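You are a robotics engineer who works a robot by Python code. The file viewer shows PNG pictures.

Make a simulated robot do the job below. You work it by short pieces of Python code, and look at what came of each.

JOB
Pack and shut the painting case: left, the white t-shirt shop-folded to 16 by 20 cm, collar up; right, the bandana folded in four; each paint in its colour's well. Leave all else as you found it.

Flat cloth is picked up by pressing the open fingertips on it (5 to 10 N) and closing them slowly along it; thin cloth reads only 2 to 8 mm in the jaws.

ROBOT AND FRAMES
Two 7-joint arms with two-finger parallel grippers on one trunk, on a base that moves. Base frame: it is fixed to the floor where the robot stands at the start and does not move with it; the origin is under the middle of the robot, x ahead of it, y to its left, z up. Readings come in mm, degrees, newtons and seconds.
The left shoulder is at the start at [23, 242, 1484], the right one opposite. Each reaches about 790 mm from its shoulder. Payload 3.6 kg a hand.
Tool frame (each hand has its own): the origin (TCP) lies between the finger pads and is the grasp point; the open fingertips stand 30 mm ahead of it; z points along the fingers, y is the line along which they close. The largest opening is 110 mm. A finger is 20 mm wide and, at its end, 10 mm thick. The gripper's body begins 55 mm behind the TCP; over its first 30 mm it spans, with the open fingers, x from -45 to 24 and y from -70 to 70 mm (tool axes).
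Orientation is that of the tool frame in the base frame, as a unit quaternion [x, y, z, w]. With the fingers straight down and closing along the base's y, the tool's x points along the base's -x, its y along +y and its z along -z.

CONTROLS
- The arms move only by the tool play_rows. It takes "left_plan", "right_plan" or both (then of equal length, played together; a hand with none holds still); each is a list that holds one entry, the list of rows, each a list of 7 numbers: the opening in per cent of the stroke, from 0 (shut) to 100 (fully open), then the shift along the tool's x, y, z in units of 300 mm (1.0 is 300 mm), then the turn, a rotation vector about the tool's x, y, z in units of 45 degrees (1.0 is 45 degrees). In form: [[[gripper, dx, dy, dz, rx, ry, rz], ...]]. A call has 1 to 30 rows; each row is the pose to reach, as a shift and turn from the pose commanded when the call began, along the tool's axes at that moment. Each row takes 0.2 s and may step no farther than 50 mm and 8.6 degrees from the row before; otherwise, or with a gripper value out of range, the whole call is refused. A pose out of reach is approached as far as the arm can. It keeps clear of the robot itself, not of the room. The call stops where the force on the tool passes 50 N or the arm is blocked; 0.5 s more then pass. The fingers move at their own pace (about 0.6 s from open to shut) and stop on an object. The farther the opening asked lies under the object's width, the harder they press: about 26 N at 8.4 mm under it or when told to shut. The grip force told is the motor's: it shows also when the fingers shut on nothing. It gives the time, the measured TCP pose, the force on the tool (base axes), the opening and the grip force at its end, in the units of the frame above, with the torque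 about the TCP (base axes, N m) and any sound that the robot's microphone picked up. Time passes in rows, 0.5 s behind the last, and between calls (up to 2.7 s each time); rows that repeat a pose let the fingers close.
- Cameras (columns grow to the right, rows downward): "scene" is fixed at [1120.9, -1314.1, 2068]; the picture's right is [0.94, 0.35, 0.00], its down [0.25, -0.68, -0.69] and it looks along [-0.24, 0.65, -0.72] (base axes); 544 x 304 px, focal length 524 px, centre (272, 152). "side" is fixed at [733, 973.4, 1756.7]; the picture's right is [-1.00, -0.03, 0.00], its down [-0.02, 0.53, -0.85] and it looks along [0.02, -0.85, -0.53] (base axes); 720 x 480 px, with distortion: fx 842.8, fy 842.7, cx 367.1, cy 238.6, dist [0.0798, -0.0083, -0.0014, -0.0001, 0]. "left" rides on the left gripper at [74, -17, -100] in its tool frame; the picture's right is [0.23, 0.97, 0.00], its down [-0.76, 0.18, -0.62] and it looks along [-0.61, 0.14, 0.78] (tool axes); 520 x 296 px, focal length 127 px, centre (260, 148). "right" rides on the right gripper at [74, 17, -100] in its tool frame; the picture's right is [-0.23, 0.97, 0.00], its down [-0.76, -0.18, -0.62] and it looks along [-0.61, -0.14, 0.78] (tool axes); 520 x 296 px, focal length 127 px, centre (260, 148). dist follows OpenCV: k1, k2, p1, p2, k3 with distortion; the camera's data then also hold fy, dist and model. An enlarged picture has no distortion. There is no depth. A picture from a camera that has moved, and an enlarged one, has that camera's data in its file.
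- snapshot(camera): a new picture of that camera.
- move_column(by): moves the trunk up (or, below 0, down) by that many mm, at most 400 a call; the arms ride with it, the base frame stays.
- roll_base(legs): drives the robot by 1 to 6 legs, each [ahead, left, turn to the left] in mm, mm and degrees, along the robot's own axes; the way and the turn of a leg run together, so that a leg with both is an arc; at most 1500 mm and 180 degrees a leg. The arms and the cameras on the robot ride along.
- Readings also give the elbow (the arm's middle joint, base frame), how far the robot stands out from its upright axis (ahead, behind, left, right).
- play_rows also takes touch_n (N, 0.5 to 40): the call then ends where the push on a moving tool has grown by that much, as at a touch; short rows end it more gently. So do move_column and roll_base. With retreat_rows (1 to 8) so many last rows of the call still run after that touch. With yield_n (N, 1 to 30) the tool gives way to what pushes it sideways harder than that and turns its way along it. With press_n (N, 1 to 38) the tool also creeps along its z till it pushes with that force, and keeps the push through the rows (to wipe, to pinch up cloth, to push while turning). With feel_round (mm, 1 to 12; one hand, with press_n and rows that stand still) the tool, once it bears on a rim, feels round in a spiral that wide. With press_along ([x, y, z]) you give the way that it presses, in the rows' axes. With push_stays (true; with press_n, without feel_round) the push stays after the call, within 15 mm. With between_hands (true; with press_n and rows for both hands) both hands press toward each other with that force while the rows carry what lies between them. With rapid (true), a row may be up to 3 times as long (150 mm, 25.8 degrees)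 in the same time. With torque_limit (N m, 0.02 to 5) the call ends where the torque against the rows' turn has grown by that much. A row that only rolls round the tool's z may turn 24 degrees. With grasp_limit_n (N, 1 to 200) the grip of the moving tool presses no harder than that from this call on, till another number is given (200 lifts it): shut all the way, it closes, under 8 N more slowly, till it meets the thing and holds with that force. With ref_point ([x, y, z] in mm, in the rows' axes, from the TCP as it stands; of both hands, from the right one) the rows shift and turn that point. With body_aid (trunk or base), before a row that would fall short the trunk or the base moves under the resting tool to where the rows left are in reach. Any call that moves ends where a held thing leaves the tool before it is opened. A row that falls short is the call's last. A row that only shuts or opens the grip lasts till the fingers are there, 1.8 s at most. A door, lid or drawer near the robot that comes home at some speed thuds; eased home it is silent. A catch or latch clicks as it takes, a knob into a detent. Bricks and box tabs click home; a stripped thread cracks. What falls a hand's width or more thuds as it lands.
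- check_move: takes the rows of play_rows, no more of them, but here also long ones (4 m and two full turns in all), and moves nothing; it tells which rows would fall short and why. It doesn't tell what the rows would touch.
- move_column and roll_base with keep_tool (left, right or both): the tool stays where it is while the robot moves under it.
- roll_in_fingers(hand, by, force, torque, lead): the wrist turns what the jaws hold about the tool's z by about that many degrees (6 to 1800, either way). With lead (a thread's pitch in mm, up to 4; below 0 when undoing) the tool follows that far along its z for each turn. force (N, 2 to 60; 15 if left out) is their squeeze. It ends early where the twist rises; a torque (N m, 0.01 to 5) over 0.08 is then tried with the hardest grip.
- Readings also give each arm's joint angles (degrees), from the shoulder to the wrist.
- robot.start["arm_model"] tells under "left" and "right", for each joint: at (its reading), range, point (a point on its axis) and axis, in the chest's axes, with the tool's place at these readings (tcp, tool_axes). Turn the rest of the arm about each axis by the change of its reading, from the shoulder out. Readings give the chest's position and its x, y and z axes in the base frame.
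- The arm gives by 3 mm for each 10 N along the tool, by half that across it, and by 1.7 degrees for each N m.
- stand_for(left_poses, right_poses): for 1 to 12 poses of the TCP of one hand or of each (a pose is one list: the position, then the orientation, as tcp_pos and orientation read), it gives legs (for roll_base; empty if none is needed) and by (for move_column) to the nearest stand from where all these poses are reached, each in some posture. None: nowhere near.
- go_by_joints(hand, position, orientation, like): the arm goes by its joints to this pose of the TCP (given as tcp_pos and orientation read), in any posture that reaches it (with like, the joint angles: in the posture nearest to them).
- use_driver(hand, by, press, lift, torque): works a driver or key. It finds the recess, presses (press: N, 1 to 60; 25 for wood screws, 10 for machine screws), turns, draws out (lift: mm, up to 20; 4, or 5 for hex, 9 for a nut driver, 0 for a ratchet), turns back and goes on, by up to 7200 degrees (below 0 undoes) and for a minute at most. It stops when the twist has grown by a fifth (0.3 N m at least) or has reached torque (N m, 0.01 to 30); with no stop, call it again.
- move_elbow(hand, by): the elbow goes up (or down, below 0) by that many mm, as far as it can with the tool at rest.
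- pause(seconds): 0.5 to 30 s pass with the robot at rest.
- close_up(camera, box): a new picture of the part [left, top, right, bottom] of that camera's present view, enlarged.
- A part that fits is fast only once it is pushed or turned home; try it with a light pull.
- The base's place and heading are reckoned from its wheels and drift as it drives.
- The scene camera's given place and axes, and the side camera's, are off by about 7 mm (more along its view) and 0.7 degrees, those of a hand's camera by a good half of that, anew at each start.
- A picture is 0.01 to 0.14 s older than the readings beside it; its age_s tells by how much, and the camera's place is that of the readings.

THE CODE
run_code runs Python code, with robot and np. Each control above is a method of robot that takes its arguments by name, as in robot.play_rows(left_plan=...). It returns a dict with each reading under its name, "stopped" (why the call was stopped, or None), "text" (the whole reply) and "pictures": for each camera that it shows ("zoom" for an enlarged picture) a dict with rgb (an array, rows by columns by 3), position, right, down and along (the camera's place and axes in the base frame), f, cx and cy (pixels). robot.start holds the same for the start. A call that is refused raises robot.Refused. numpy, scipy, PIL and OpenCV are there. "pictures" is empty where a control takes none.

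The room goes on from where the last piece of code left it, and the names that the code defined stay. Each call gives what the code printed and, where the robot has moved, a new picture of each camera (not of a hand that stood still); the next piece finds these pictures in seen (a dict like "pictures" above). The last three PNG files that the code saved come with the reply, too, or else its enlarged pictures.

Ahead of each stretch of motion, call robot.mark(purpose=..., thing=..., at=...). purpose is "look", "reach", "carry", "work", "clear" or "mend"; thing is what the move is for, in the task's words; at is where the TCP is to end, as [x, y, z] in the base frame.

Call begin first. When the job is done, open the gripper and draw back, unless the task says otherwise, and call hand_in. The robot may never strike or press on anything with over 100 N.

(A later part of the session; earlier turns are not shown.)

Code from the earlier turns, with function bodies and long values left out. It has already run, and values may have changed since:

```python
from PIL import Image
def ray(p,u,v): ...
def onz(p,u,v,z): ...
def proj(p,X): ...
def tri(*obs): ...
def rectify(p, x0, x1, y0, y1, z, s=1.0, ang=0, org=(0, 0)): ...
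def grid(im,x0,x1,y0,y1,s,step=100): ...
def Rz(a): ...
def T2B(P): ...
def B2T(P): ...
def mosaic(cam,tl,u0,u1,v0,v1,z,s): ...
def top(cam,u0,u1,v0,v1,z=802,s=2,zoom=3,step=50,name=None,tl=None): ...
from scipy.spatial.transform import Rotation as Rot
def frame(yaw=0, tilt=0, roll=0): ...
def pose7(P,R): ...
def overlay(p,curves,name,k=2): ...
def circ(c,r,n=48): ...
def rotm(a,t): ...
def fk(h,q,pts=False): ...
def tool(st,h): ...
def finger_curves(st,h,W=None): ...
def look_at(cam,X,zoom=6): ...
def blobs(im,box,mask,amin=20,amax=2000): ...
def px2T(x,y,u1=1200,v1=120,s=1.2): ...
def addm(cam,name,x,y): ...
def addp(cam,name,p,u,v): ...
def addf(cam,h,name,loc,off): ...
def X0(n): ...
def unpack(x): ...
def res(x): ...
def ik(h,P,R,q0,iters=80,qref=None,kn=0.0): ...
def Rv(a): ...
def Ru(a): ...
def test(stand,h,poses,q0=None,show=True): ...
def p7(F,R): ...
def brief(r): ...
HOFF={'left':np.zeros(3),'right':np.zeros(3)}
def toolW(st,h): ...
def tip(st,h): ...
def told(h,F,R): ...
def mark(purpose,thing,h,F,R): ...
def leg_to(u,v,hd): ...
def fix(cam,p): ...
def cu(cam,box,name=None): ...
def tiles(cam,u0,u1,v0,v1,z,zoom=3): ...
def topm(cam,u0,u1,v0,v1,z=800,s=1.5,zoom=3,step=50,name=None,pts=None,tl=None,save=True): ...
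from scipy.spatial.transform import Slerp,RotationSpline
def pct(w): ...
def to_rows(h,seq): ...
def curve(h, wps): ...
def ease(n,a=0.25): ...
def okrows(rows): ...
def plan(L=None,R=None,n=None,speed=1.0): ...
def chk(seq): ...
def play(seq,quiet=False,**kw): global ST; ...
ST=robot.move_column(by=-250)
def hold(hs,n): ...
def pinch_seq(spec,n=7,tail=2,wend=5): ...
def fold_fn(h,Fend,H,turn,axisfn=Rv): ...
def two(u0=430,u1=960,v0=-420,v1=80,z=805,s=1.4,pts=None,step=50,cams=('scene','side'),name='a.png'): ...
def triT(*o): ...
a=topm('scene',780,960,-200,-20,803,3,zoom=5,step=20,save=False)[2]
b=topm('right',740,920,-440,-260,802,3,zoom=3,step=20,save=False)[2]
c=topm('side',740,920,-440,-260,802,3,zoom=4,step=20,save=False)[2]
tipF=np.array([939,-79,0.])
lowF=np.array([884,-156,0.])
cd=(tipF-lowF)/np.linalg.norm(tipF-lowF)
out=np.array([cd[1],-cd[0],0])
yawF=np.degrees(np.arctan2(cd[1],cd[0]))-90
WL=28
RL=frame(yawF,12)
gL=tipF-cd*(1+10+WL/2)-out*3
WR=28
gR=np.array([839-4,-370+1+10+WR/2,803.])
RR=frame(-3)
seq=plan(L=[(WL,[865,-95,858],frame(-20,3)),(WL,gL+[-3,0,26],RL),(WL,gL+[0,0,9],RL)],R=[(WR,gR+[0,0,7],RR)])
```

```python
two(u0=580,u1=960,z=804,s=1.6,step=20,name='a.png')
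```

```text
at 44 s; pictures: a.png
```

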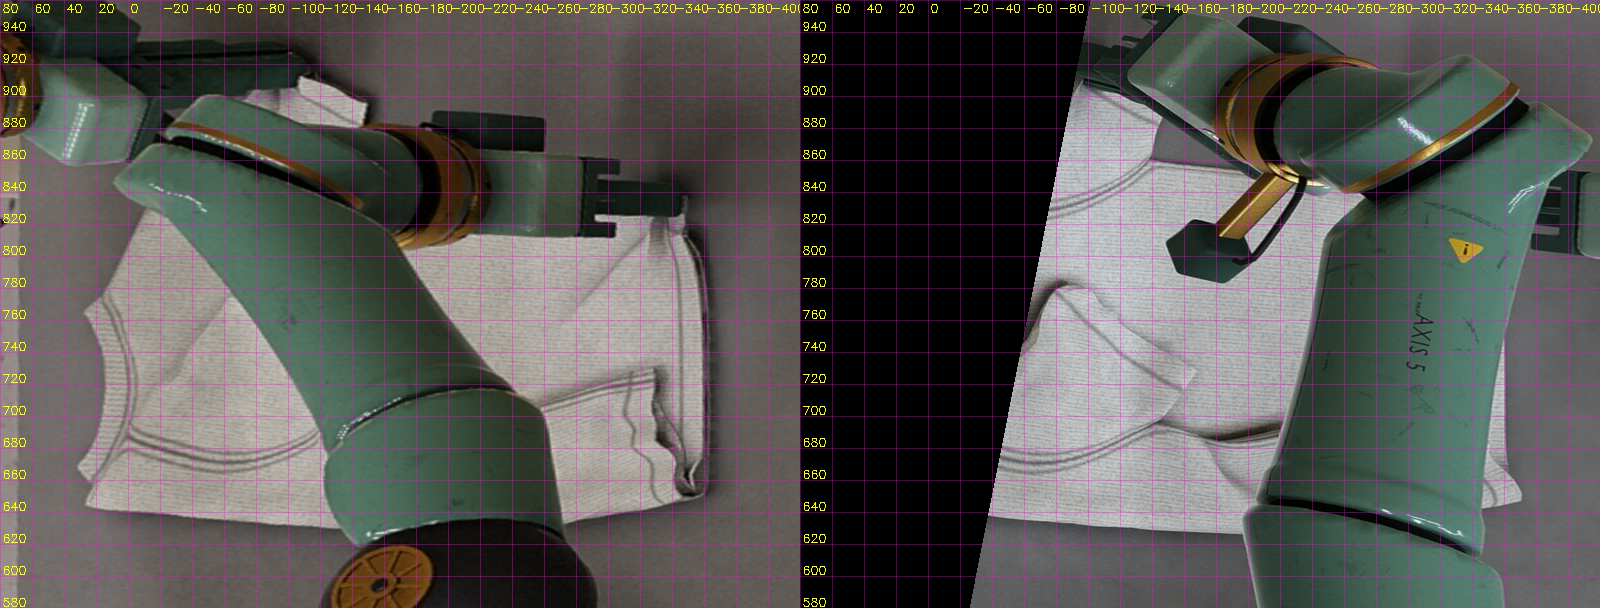

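```python
def fold_fn2(h,Fend,H,Rend):
    F0,R0=tip(ST,h);Fend=np.array(Fend,float);sl=Slerp([0,1],Rot.from_matrix([R0,Rend]))
    def f(s):
        k=(1-np.cos(np.pi*s))/2*.7+.3*s
        return (0,F0+(Fend-F0)*k+[0,0,H*np.sin(np.pi*s)],sl(min(1,s)).as_matrix())
    return f
fL=fold_fn2('left',[694,-90,826],92,frame(-3,48));fR=fold_fn2('right',[745,-334,819],40,frame(-3,45))
ss=ease(16,.15)
seq={'left':[fL(s) for s in ss],'right':[fR(s) for s in ss]};r=chk(seq)
if 'every row' in r['text']:
    mark('work','white t-shirt','left',*fL(1)[1:]);play(seq)
    two(u0=580,u1=880,z=806,s=1.6,step=20,name='a.png')
    p=cu('side',[280,330,460,480]);Image.fromarray(p['rgb']).save('b.png');p=cu('scene',[255,75,375,175]);Image.fromarray(p['rgb']).resize((1088,608),Image.BICUBIC).save('c.png')
```

```text
16 rows: every row is in reach
t 47.3 stopped: None base [334.0, -194.3, 13.3] chest [370.2, -183.2, 1233.7]
  left tip [692.5 -90.4 824.1] z-axis [ 0.74 -0.04 -0.67] F [-0.7, 0.7, 2.2] w 3.3 grip 26.7 q [30, 48, -76, 126, 12, -88, 107] elb [438.0, 189.0, 1023.0]
  right tip [ 745.3 -333.6  817.2] z-axis [ 0.71 -0.03 -0.7 ] F [0.5, 0.5, 3.6] w 3.1 grip 25.8 q [60, 23, -101, 108, 36, -103, 134] elb [574.0, -599.0, 1050.0]
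  >> left joints allow a turn about the tool's z of: [330.0, -150.0] | right joints allow a turn about the tool's z of: [110.0, -340.0]
at 47 s; pictures: scene, right, left, side, a.png, b.png, c.png
```

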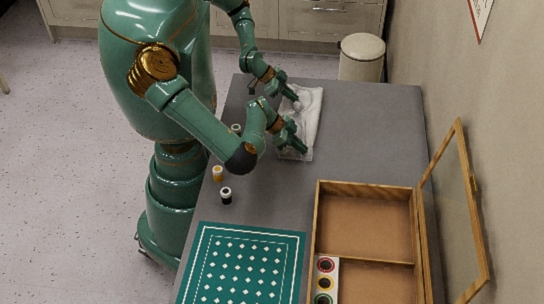

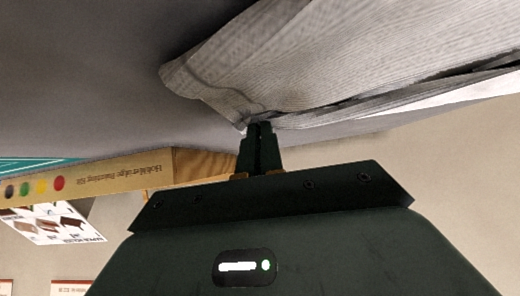

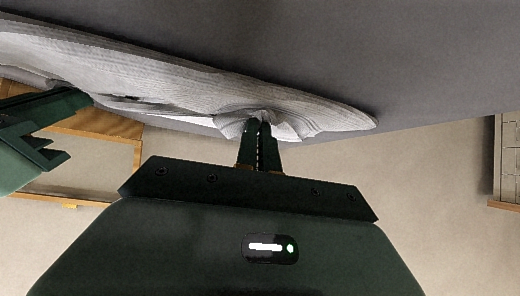

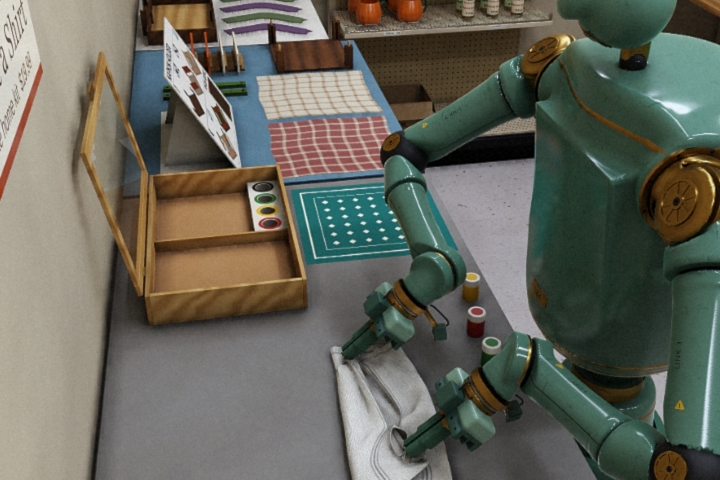

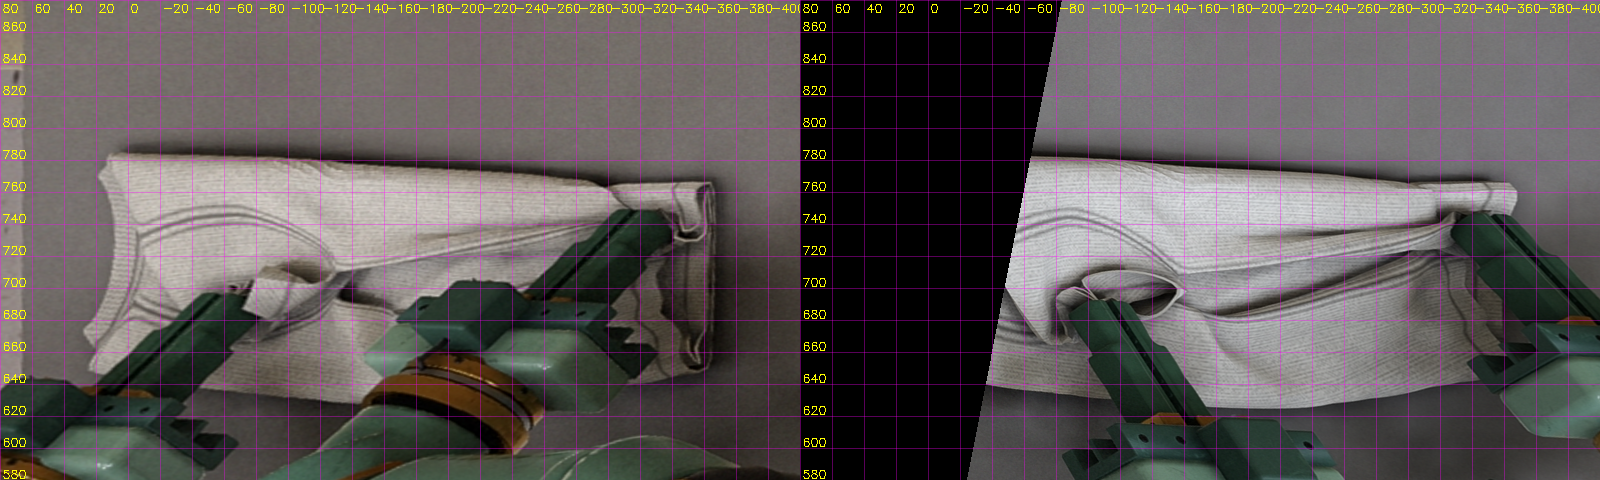

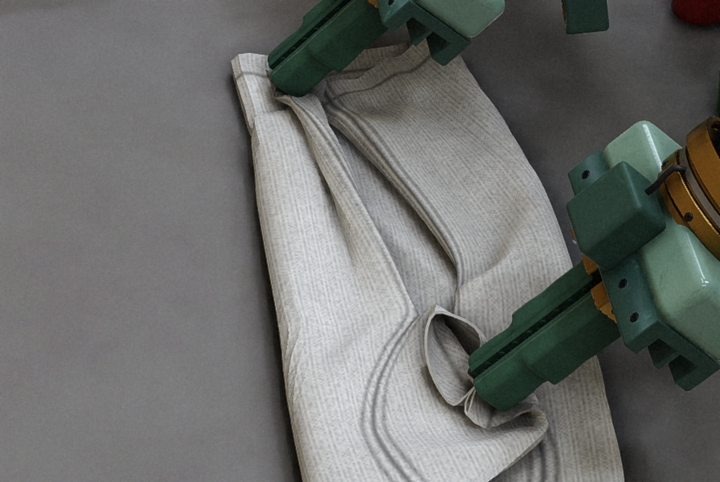

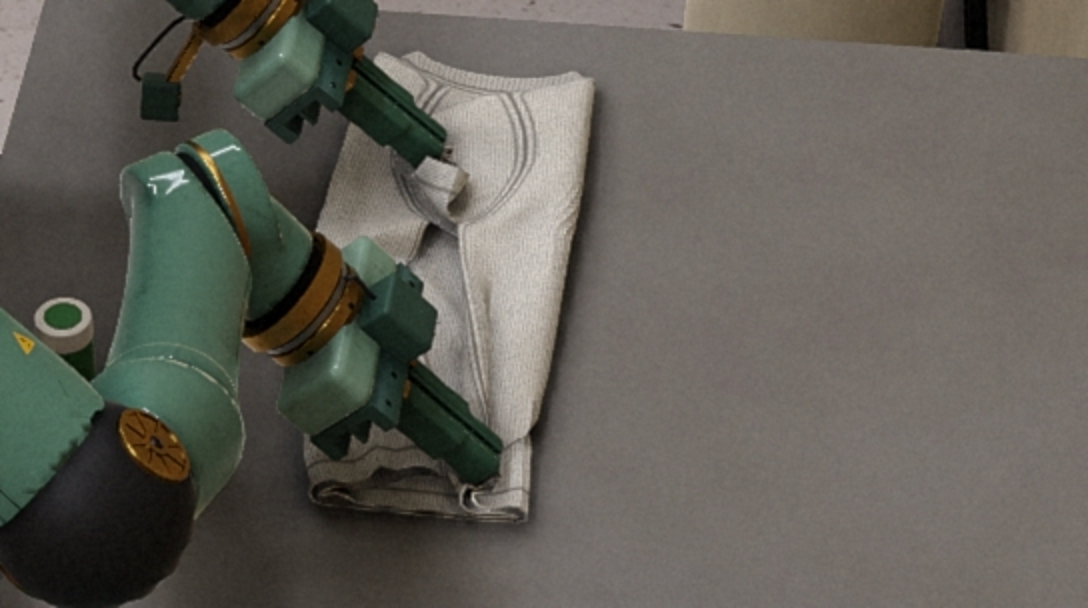

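```python
seq=plan(L=[(0,[728,-93,876],frame(-6,40)),(0,[768,-96,906],frame(-10,30)),(0,[806,-98,914],frame(-14,22))],
         R=[(0,[756,-335,838],frame(-3,38)),(0,[776,-336,851],frame(-3,29)),(0,[798,-336,851],frame(-3,20))],n=8)
mark('mend','white t-shirt','left',[716,-90,828],frame(-3,48));play(seq)
two(u0=580,u1=880,z=806,s=1.6,step=20,name='a.png')
p=cu('side',[250,300,460,480]);Image.fromarray(p['rgb']).save('b.png');p=cu('scene',[255,65,375,175]);Image.fromarray(p['rgb']).resize((1088,608),Image.BICUBIC).save('c.png')
```

```text
t 49.3 stopped: None base [334.0, -194.3, 13.3] chest [370.4, -183.1, 1233.9]
  left tip [806.5 -97.9 914.2] z-axis [ 0.37 -0.08 -0.93] F [-0.3, 0.4, 1.1] w 3.3 grip 26.2 q [61, 40, -65, 107, 79, -100, 77] elb [556.0, 156.0, 1093.0]
  right tip [ 798.1 -335.9  849.3] z-axis [ 0.33 -0.02 -0.94] F [-0.1, -0.1, 0.1] w 3.1 grip 26.0 q [72, 21, -90, 92, 76, -94, 107] elb [612.0, -589.0, 1108.0]
  >> left joints allow a turn about the tool's z of: [250.0, -100.0] | right joints allow a turn about the tool's z of: [70.0, -280.0]
at 49 s; pictures: scene, right, left, side, a.png, b.png, c.png
```

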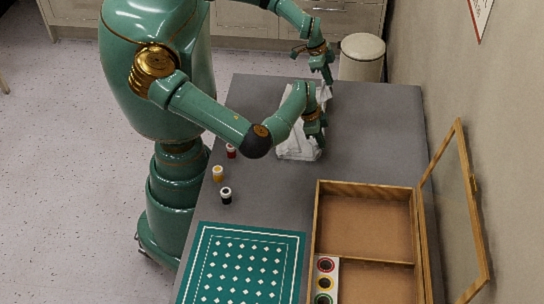

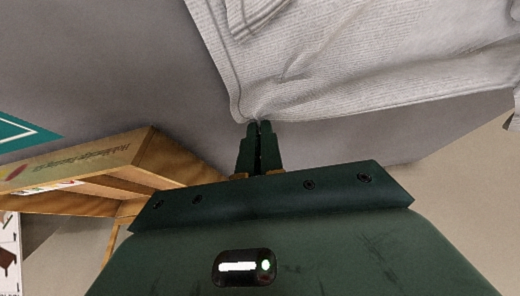

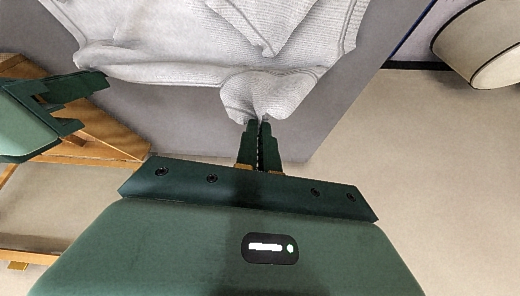

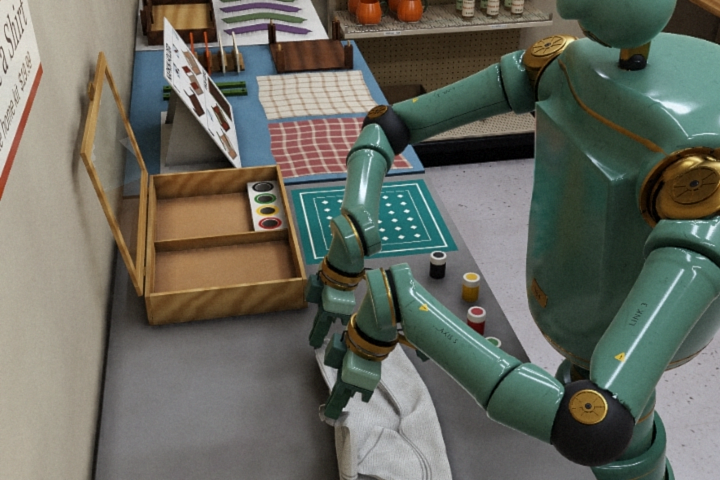

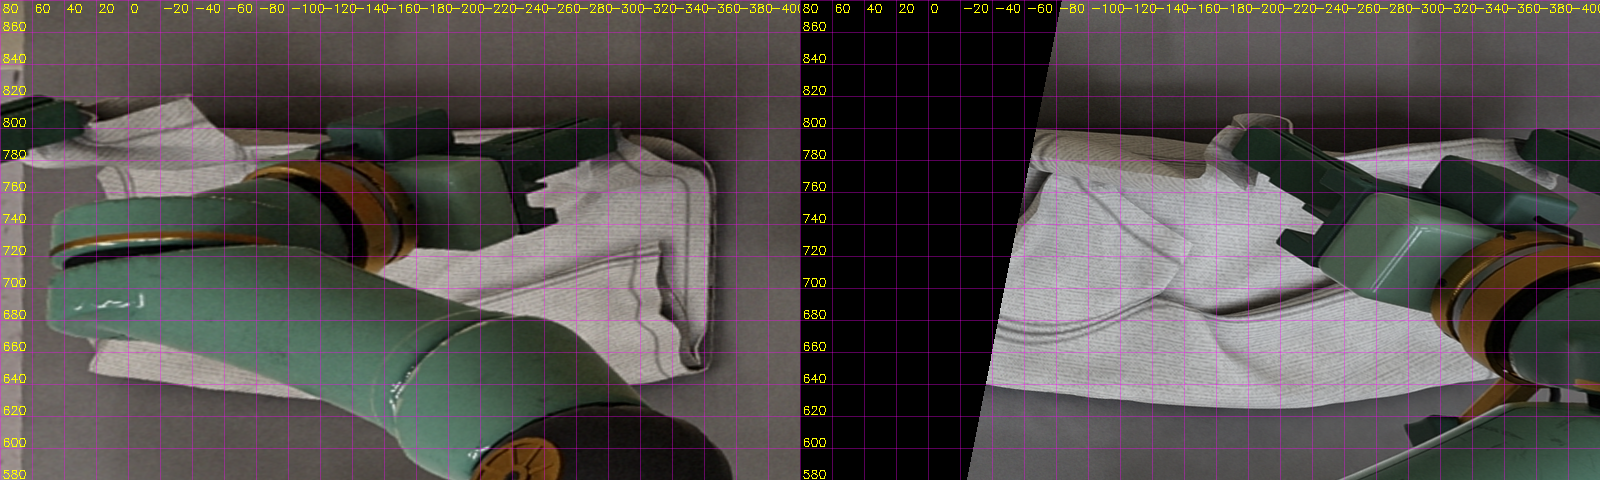

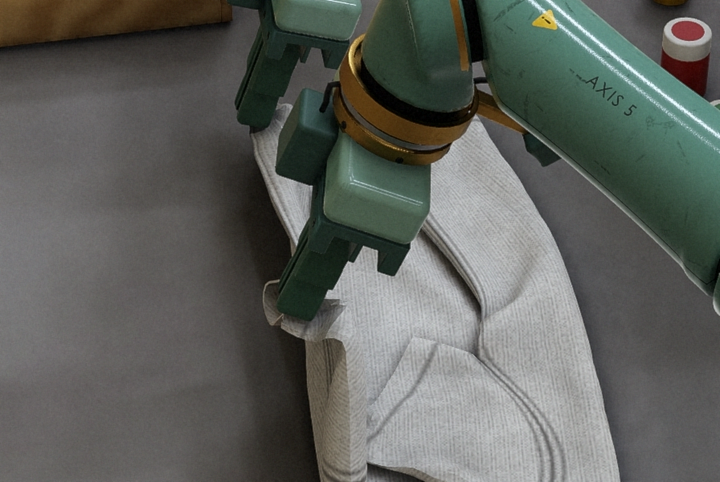

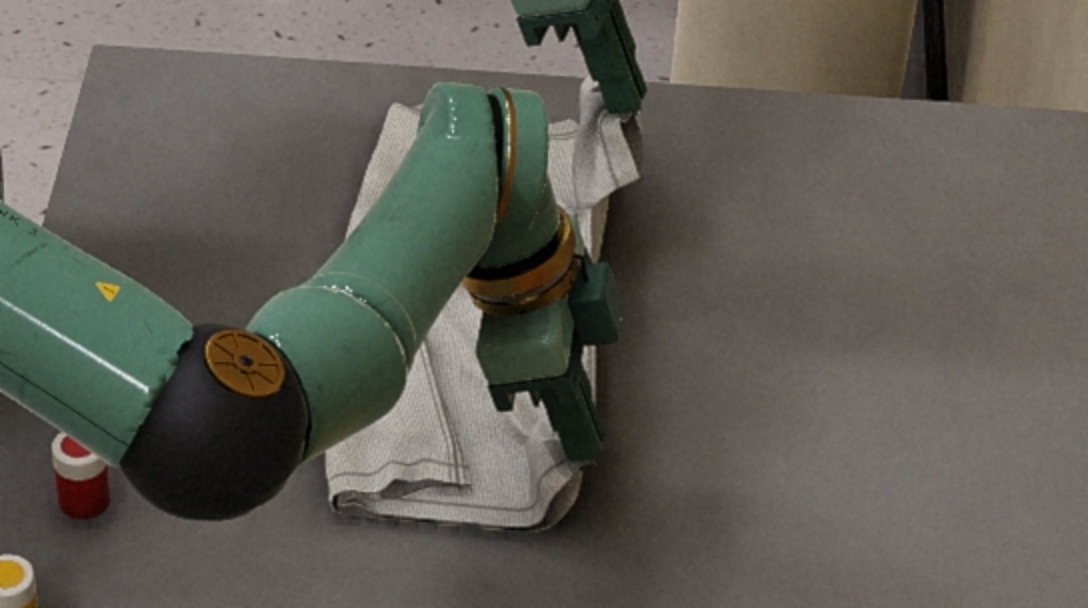

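```python
seq=plan(L=[(0,[775,-96,897],frame(-10,32)),(0,[742,-94,866],frame(-6,42)),(0,[716,-92,829],frame(-3,50))],
         R=[(0,[783,-337,846],frame(-3,30)),(0,[769,-338,835],frame(-3,40)),(0,[759,-339,822],frame(-3,47))],n=8)
play(seq)
two(u0=580,u1=880,z=806,s=1.6,step=20,name='a.png')
p=cu('side',[280,330,460,480]);Image.fromarray(p['rgb']).save('b.png');p=cu('scene',[255,75,375,175]);Image.fromarray(p['rgb']).resize((1088,608),Image.BICUBIC).save('c.png')
```

```text
t 51.4 stopped: None base [334.0, -194.3, 13.3] chest [370.4, -183.0, 1233.8]
  left tip [715.9 -92.  829.3] z-axis [ 0.76 -0.04 -0.64] F [-0.4, 0.5, 2.3] w 3.3 grip 26.5 q [30, 46, -73, 124, 11, -84, 104] elb [441.0, 184.0, 1019.0]
  right tip [ 758.8 -338.8  822.2] z-axis [ 0.73 -0.04 -0.68] F [0.2, 0.4, 0.5] w 3.1 grip 25.8 q [61, 23, -101, 107, 35, -102, 133] elb [577.0, -602.0, 1055.0]
  >> left joints allow a turn about the tool's z of: [330.0, -150.0] | right joints allow a turn about the tool's z of: [110.0, -340.0]
at 51 s; pictures: scene, right, left, side, a.png, b.png, c.png
```

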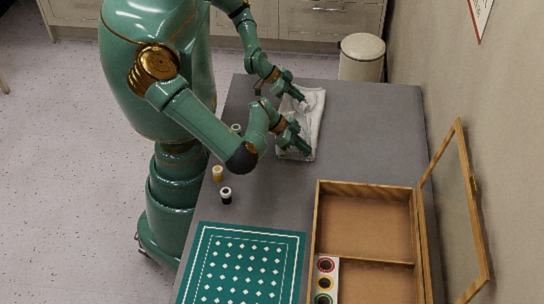

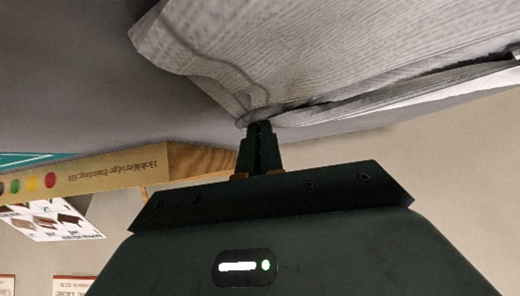

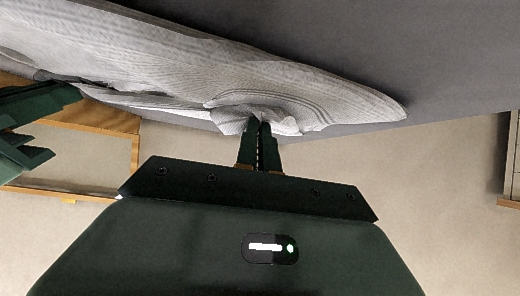

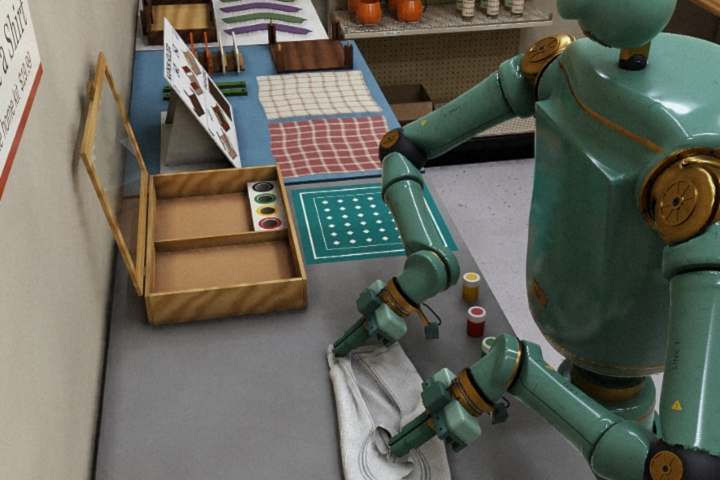

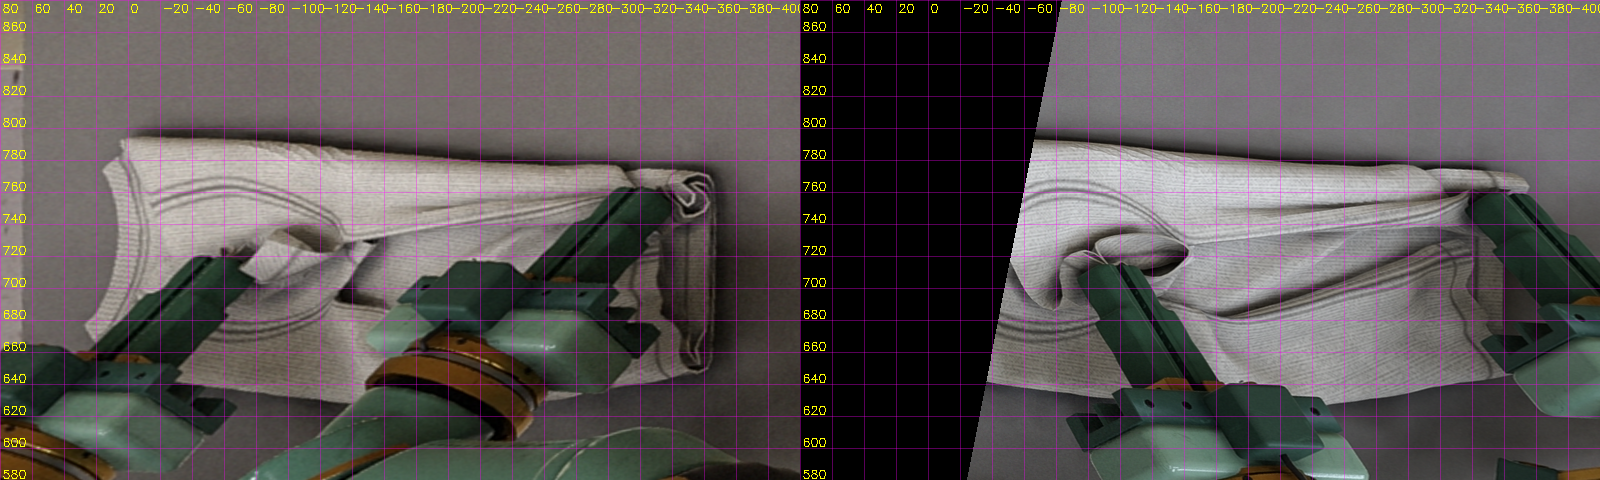

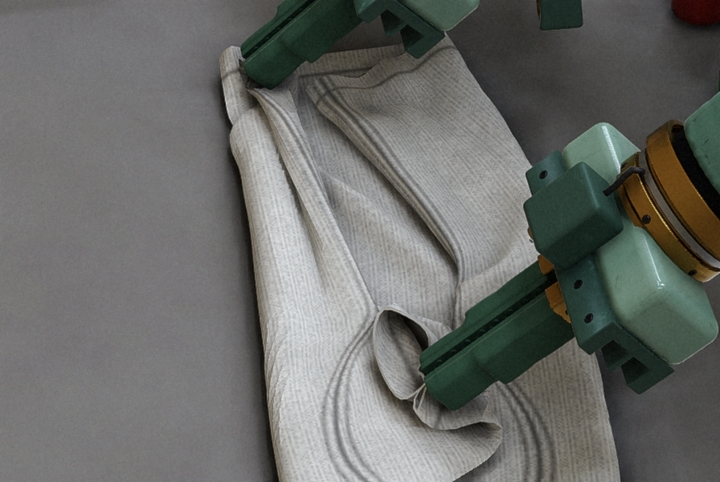

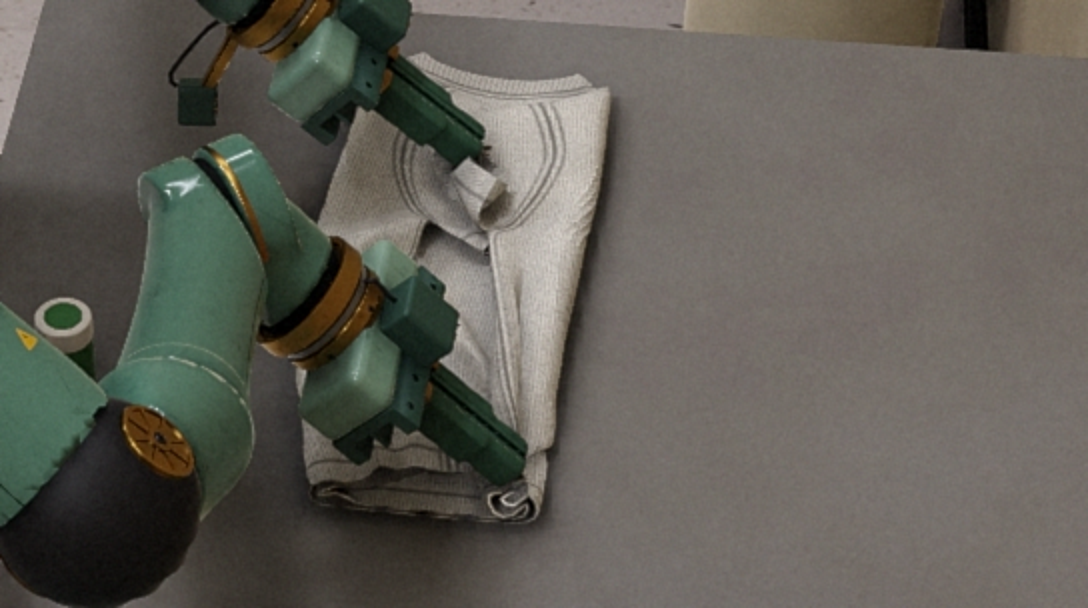

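```python
p=cu('scene',[270,130,340,170]);Image.fromarray(p['rgb']).resize((1088,608),Image.BICUBIC).save('a.png')
p=cu('right',[215,90,305,145]);Image.fromarray(p['rgb']).resize((1040,592),Image.BICUBIC).save('b.png')
p=cu('left',[195,85,325,155]);Image.fromarray(p['rgb']).resize((1040,592),Image.BICUBIC).save('c.png')
```

```text
at 51 s; pictures: a.png, b.png, c.png
```

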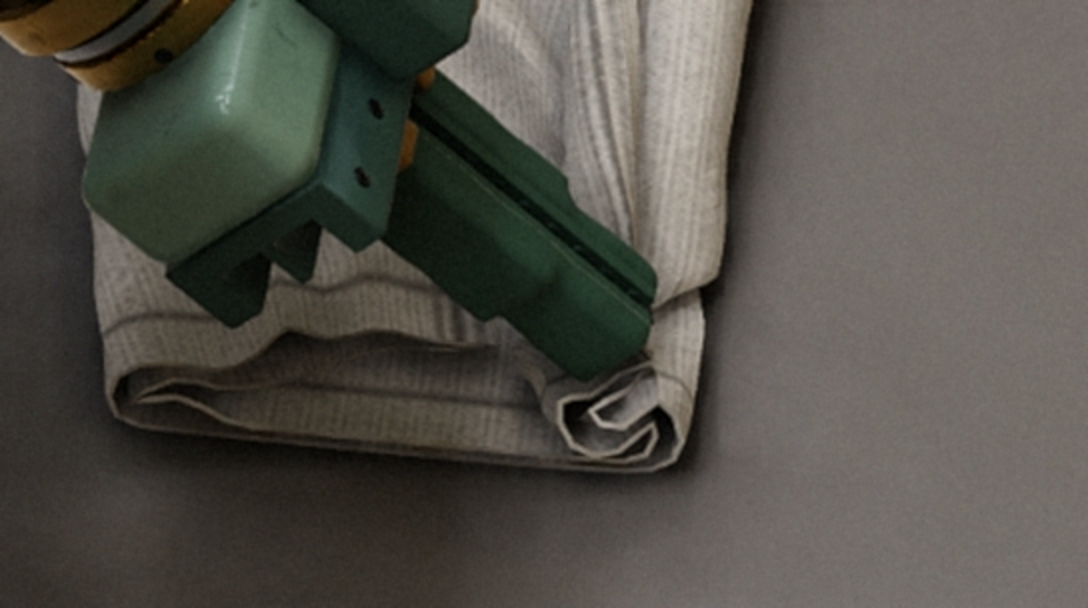

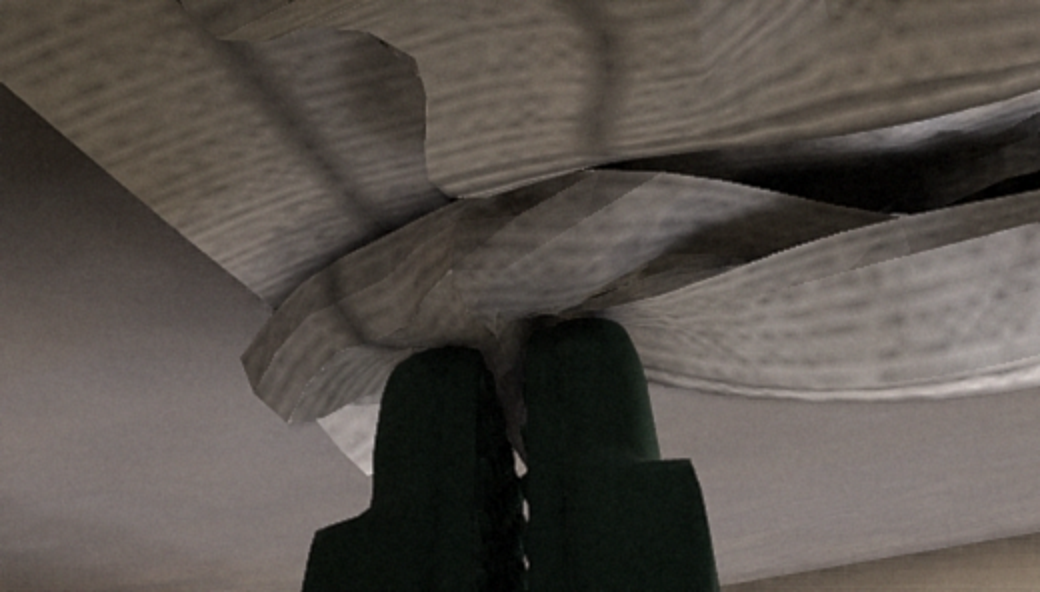

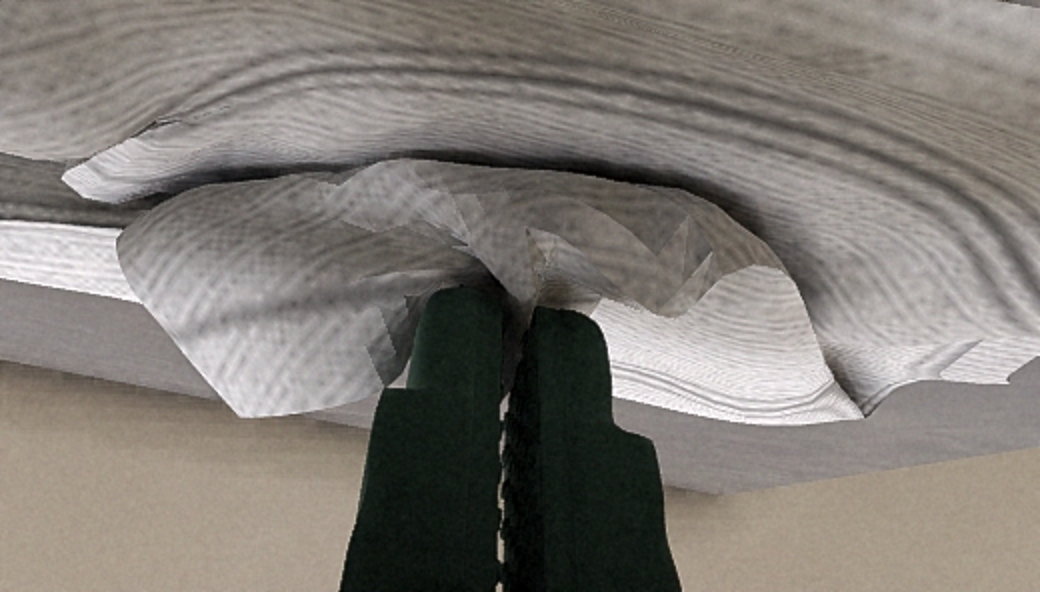

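```python
FL,RL=tip(ST,'left');FR,RR=tip(ST,'right')
seq={'left':[(0,FL+[-4,0,1],RL),(9,FL+[-8,1,2],RL),(9,FL+[-16,1,4],RL),(9,FL+[-28,2,6],RL),(14,FL+[-42,2,10],Rv(-3)@RL),(20,FL+[-56,2,20],Rv(-8)@RL),(26,FL+[-66,0,36],Rv(-15)@RL),(30,FL+[-70,-4,54],Rv(-22)@RL),(34,FL+[-70,-8,66],Rv(-27)@RL)],
     'right':[(0,FR+[-5,-1,1],RR),(0,FR+[-11,-3,2],RR),(9,FR+[-14,-4,2],RR),(9,FR+[-22,-6,4],Rv(-2)@RR),(14,FR+[-32,-9,8],Rv(-6)@RR),(20,FR+[-42,-12,18],Rv(-12)@RR),(26,FR+[-50,-20,34],Rv(-19)@RR),(30,FR+[-54,-38,52],Rv(-26)@RR),(34,FR+[-55,-52,64],Rv(-31)@RR)]}
r=chk(seq)
if 'every row' in r['text']:
    mark('clear','white t-shirt','left',*seq['left'][-1][1:]);play(seq)
    two(u0=580,u1=880,z=808,s=1.6,step=20,name='a.png')
    p=cu('side',[280,330,460,480]);Image.fromarray(p['rgb']).save('b.png');p=cu('scene',[255,75,375,175]);Image.fromarray(p['rgb']).resize((1088,608),Image.BICUBIC).save('c.png')
```

```text
9 rows: every row is in reach
t 53.7 stopped: None base [334.0, -194.3, 13.3] chest [370.4, -183.1, 1233.8]
  left tip [ 646.2 -100.1  894.1] z-axis [ 0.39 -0.04 -0.92] F [-0.4, 0.3, 1.0] w 33.4 grip 0.2 q [37, 44, -60, 139, 71, -122, 113] elb [474.0, 178.0, 1032.0]
  right tip [ 703.8 -391.3  884.7] z-axis [ 0.27 -0.04 -0.96] F [0.1, 0.3, -0.2] w 33.9 grip 0.0 q [71, 35, -88, 119, 85, -109, 122] elb [584.0, -660.0, 1116.0]
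  >> left joints allow a turn about the tool's z of: [300.0, -100.0] | right joints allow a turn about the tool's z of: [50.0, -290.0]
at 54 s; pictures: scene, right, left, side, a.png, b.png, c.png
```

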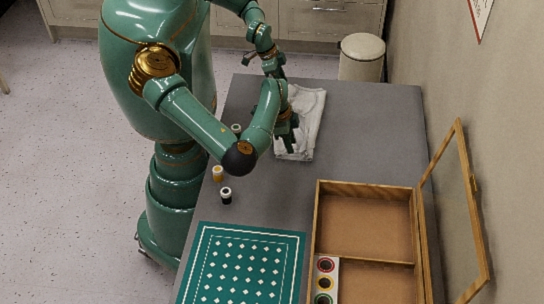

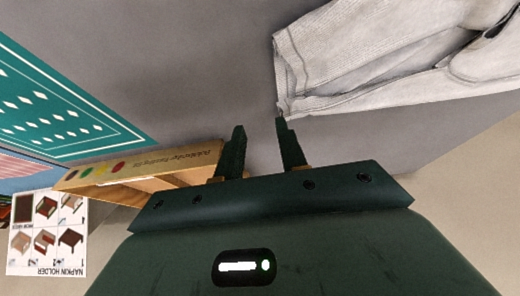

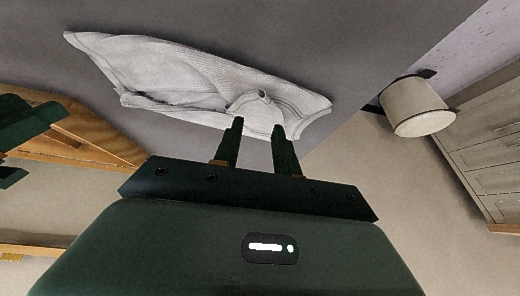

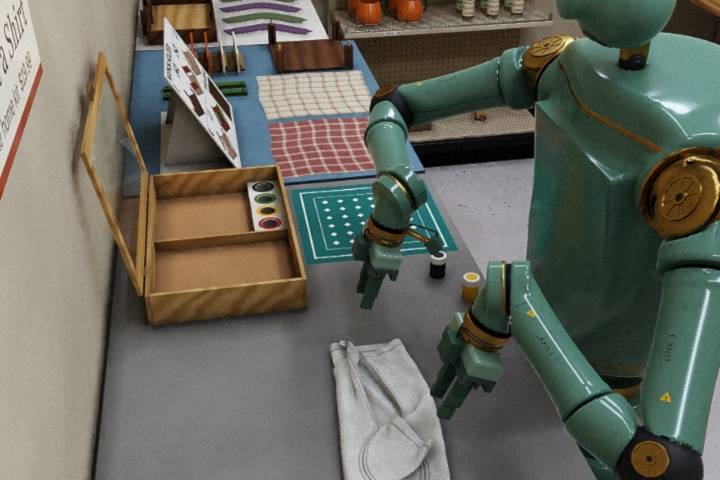

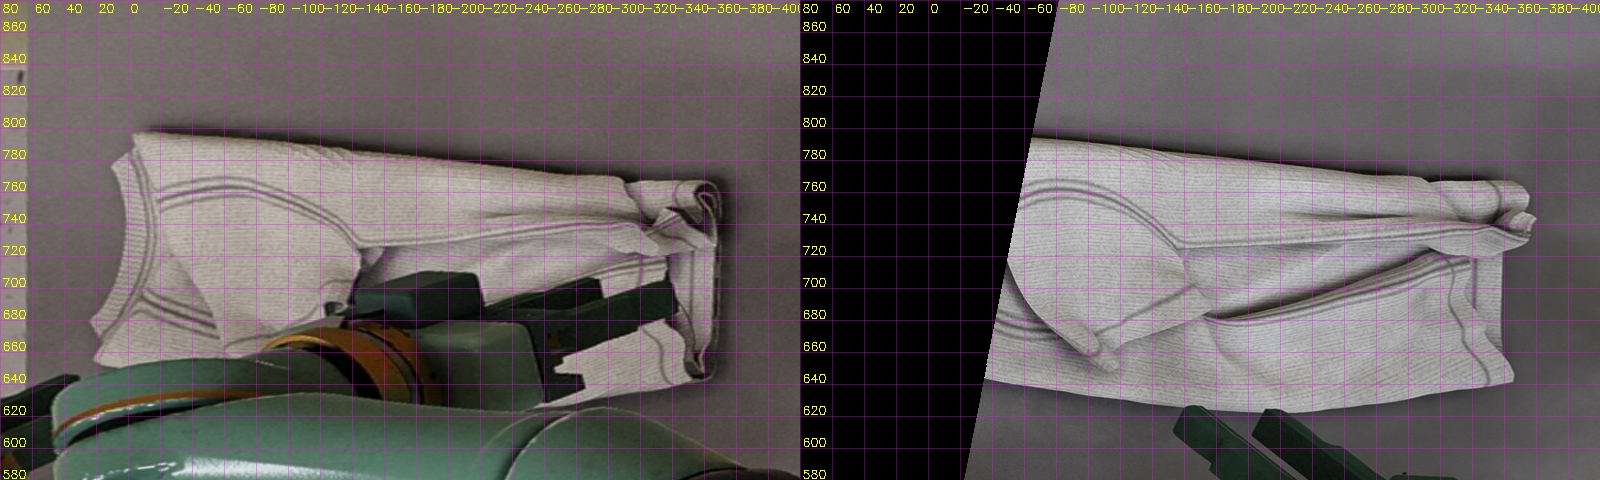

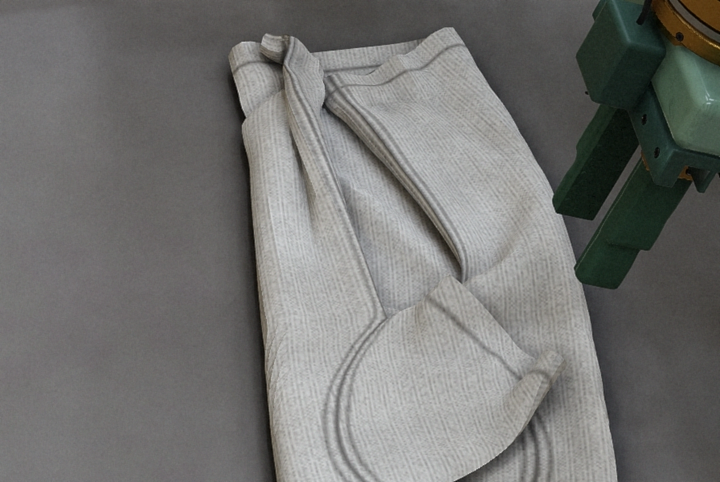

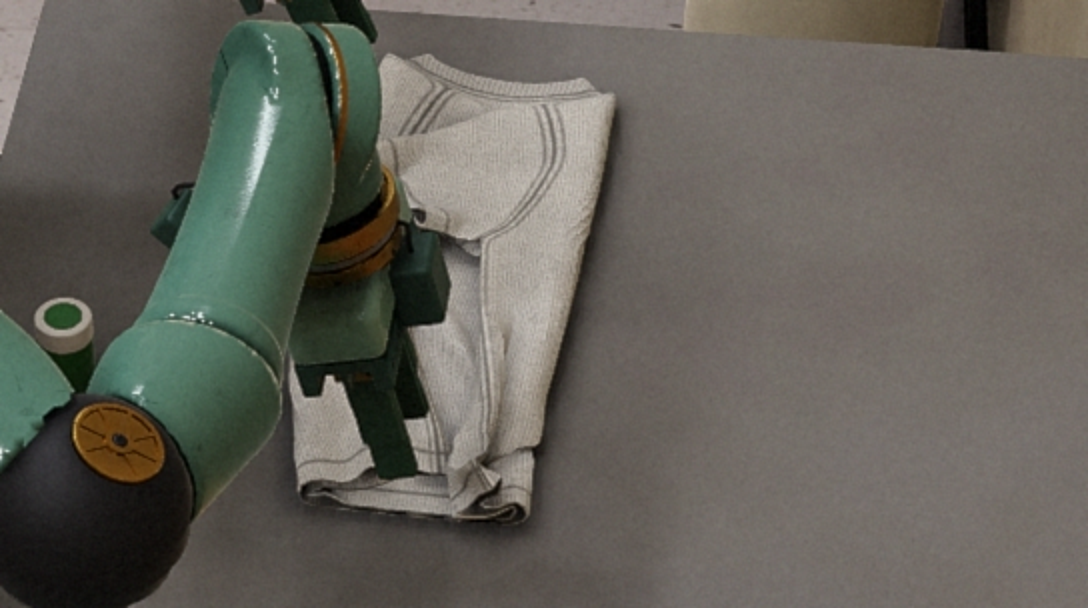

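```python
RH=frame(-90-4)
seq=plan(L=[(46,[680,-220,890],frame(-45,8)),(46,[716,-330,862],RH)],R=[(50,[680,-545,905],frame(0,8))]);r=chk(seq)
if 'every row' in r['text']:
    mark('reach','white t-shirt','left',[716,-335,810],RH);play(seq)
    two(u0=620,u1=800,v0=-400,v1=-240,z=812,s=3,step=20,name='a.png',cams=('left','scene','side'))
    p=cu('scene',[270,130,340,170]);Image.fromarray(p['rgb']).resize((1088,608),Image.BICUBIC).save('b.png')
```

```text
15 rows: every row is in reach
t 57.2 stopped: None base [334.0, -194.3, 13.3] chest [370.6, -183.3, 1233.2]
  left tip [ 715.8 -329.6  862.9] z-axis [-0.  0. -1.] F [0.1, 0.0, 0.1] w 46.4 grip 0.0 q [58, -4, -67, 77, 91, -127, 20] elb [588.0, -71.0, 1048.0]
  right tip [ 679.6 -544.5  905.3] z-axis [ 0.15  0.   -0.99] F [-0.1, 0.4, 0.0] w 48.2 grip 0.1 q [69, 65, -80, 126, 94, -96, 91] elb [481.0, -775.0, 1163.0]
  >> left joints allow a turn about the tool's z of: [190.0, -150.0] | right joints allow a turn about the tool's z of: [80.0, -260.0]
at 57 s; pictures: scene, right, left, side, a.png, b.png
```

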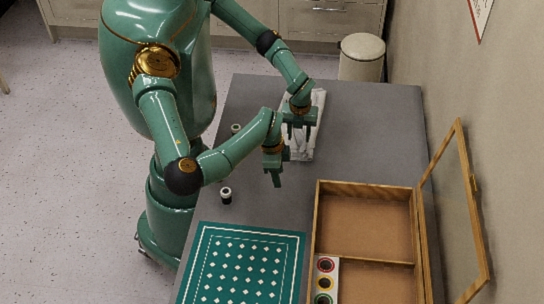

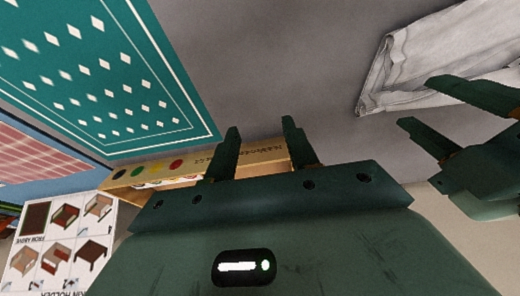

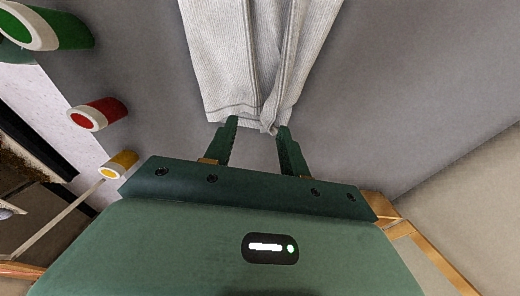

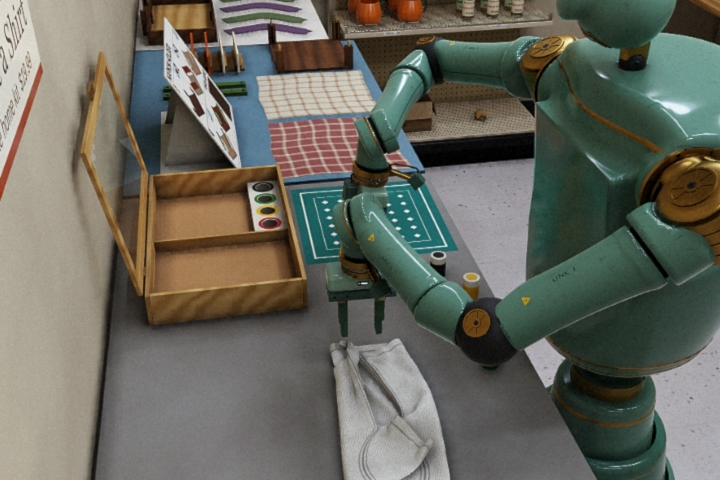

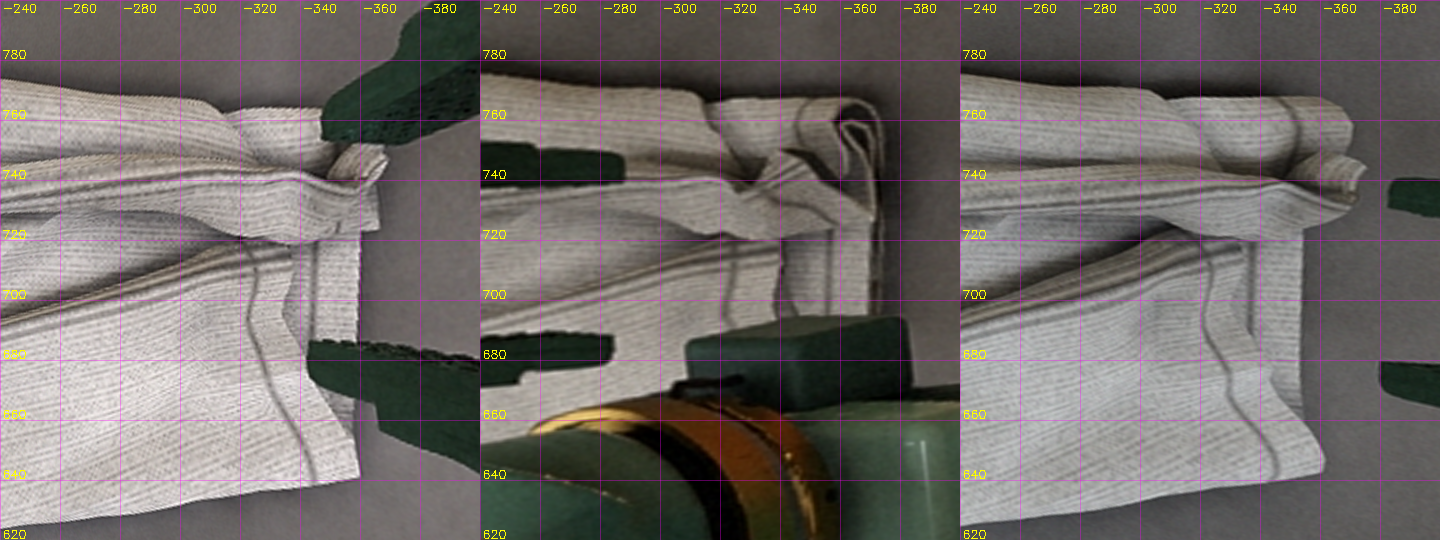

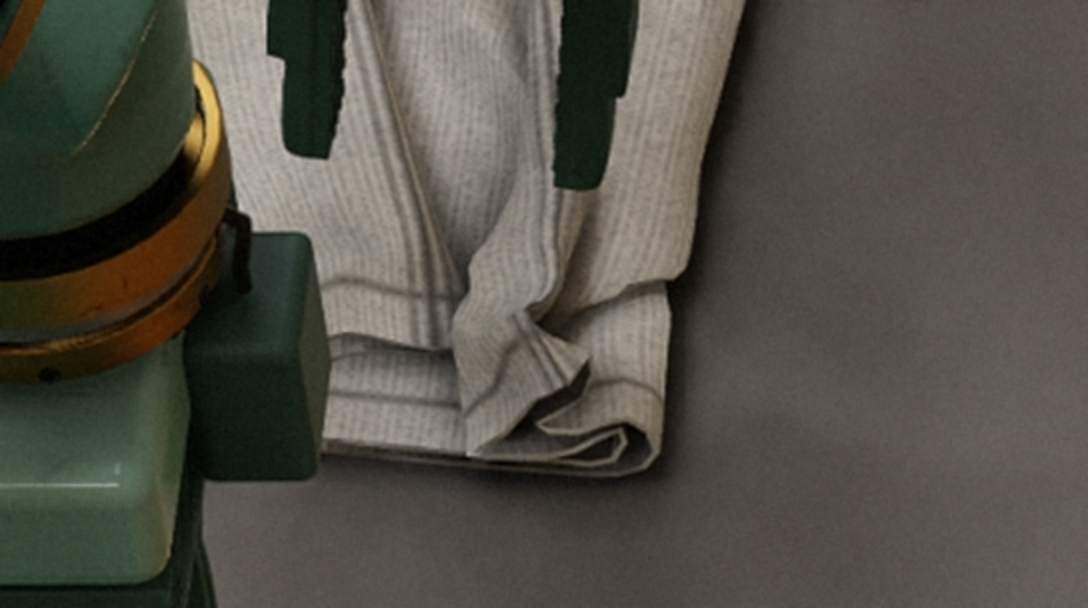

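```python
gH=np.array([721,-332,808.])
seq=plan(L=[(36,gH+[0,0,8],RH)],n=4);play(seq)
mark('work','white t-shirt','left',gH,RH)
play(hold(['left'],5),press_n=9)
p=cu('left',[200,85,320,165]);p=cu('scene',[270,130,340,170])
```

```text
t 58.6 stopped: None base [334.0, -194.3, 13.3] chest [370.7, -183.5, 1233.2]
  left tip [ 721.2 -332.8  816.1] z-axis [ 0.  0. -1.] F [0.0, -0.2, 0.3] w 37.6 grip 0.0 q [54, -6, -68, 70, 81, -117, 10] elb [575.0, -80.0, 1034.0]
  right tip [ 679.7 -544.6  905.3] z-axis [ 0.15  0.   -0.99] F [0.0, 0.1, 0.0] w 48.2 grip 0.1 q [69, 65, -80, 126, 94, -96, 91] elb [481.0, -775.0, 1163.0]
  >> left joints allow a turn about the tool's z of: [180.0, -170.0]
t 60.1 stopped: None base [334.0, -194.3, 13.3] chest [370.2, -183.4, 1233.3]
  left tip [ 721.3 -333.   804.5] z-axis [ 0. -0. -1.] F [0.9, -0.3, 8.7] w 35.6 grip 0.7 q [54, -6, -68, 68, 79, -114, 7] elb [573.0, -82.0, 1032.0]
  right tip [ 679.3 -544.5  905.1] z-axis [ 0.15  0.   -0.99] F [0.0, 0.2, -0.2] w 48.2 grip 0.0 q [69, 65, -80, 126, 94, -96, 91] elb [481.0, -775.0, 1163.0]
  >> left joints allow a turn about the tool's z of: [180.0, -170.0]
at 60 s; pictures: scene, left, side, 323_zoom.png, 324_zoom.png
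```

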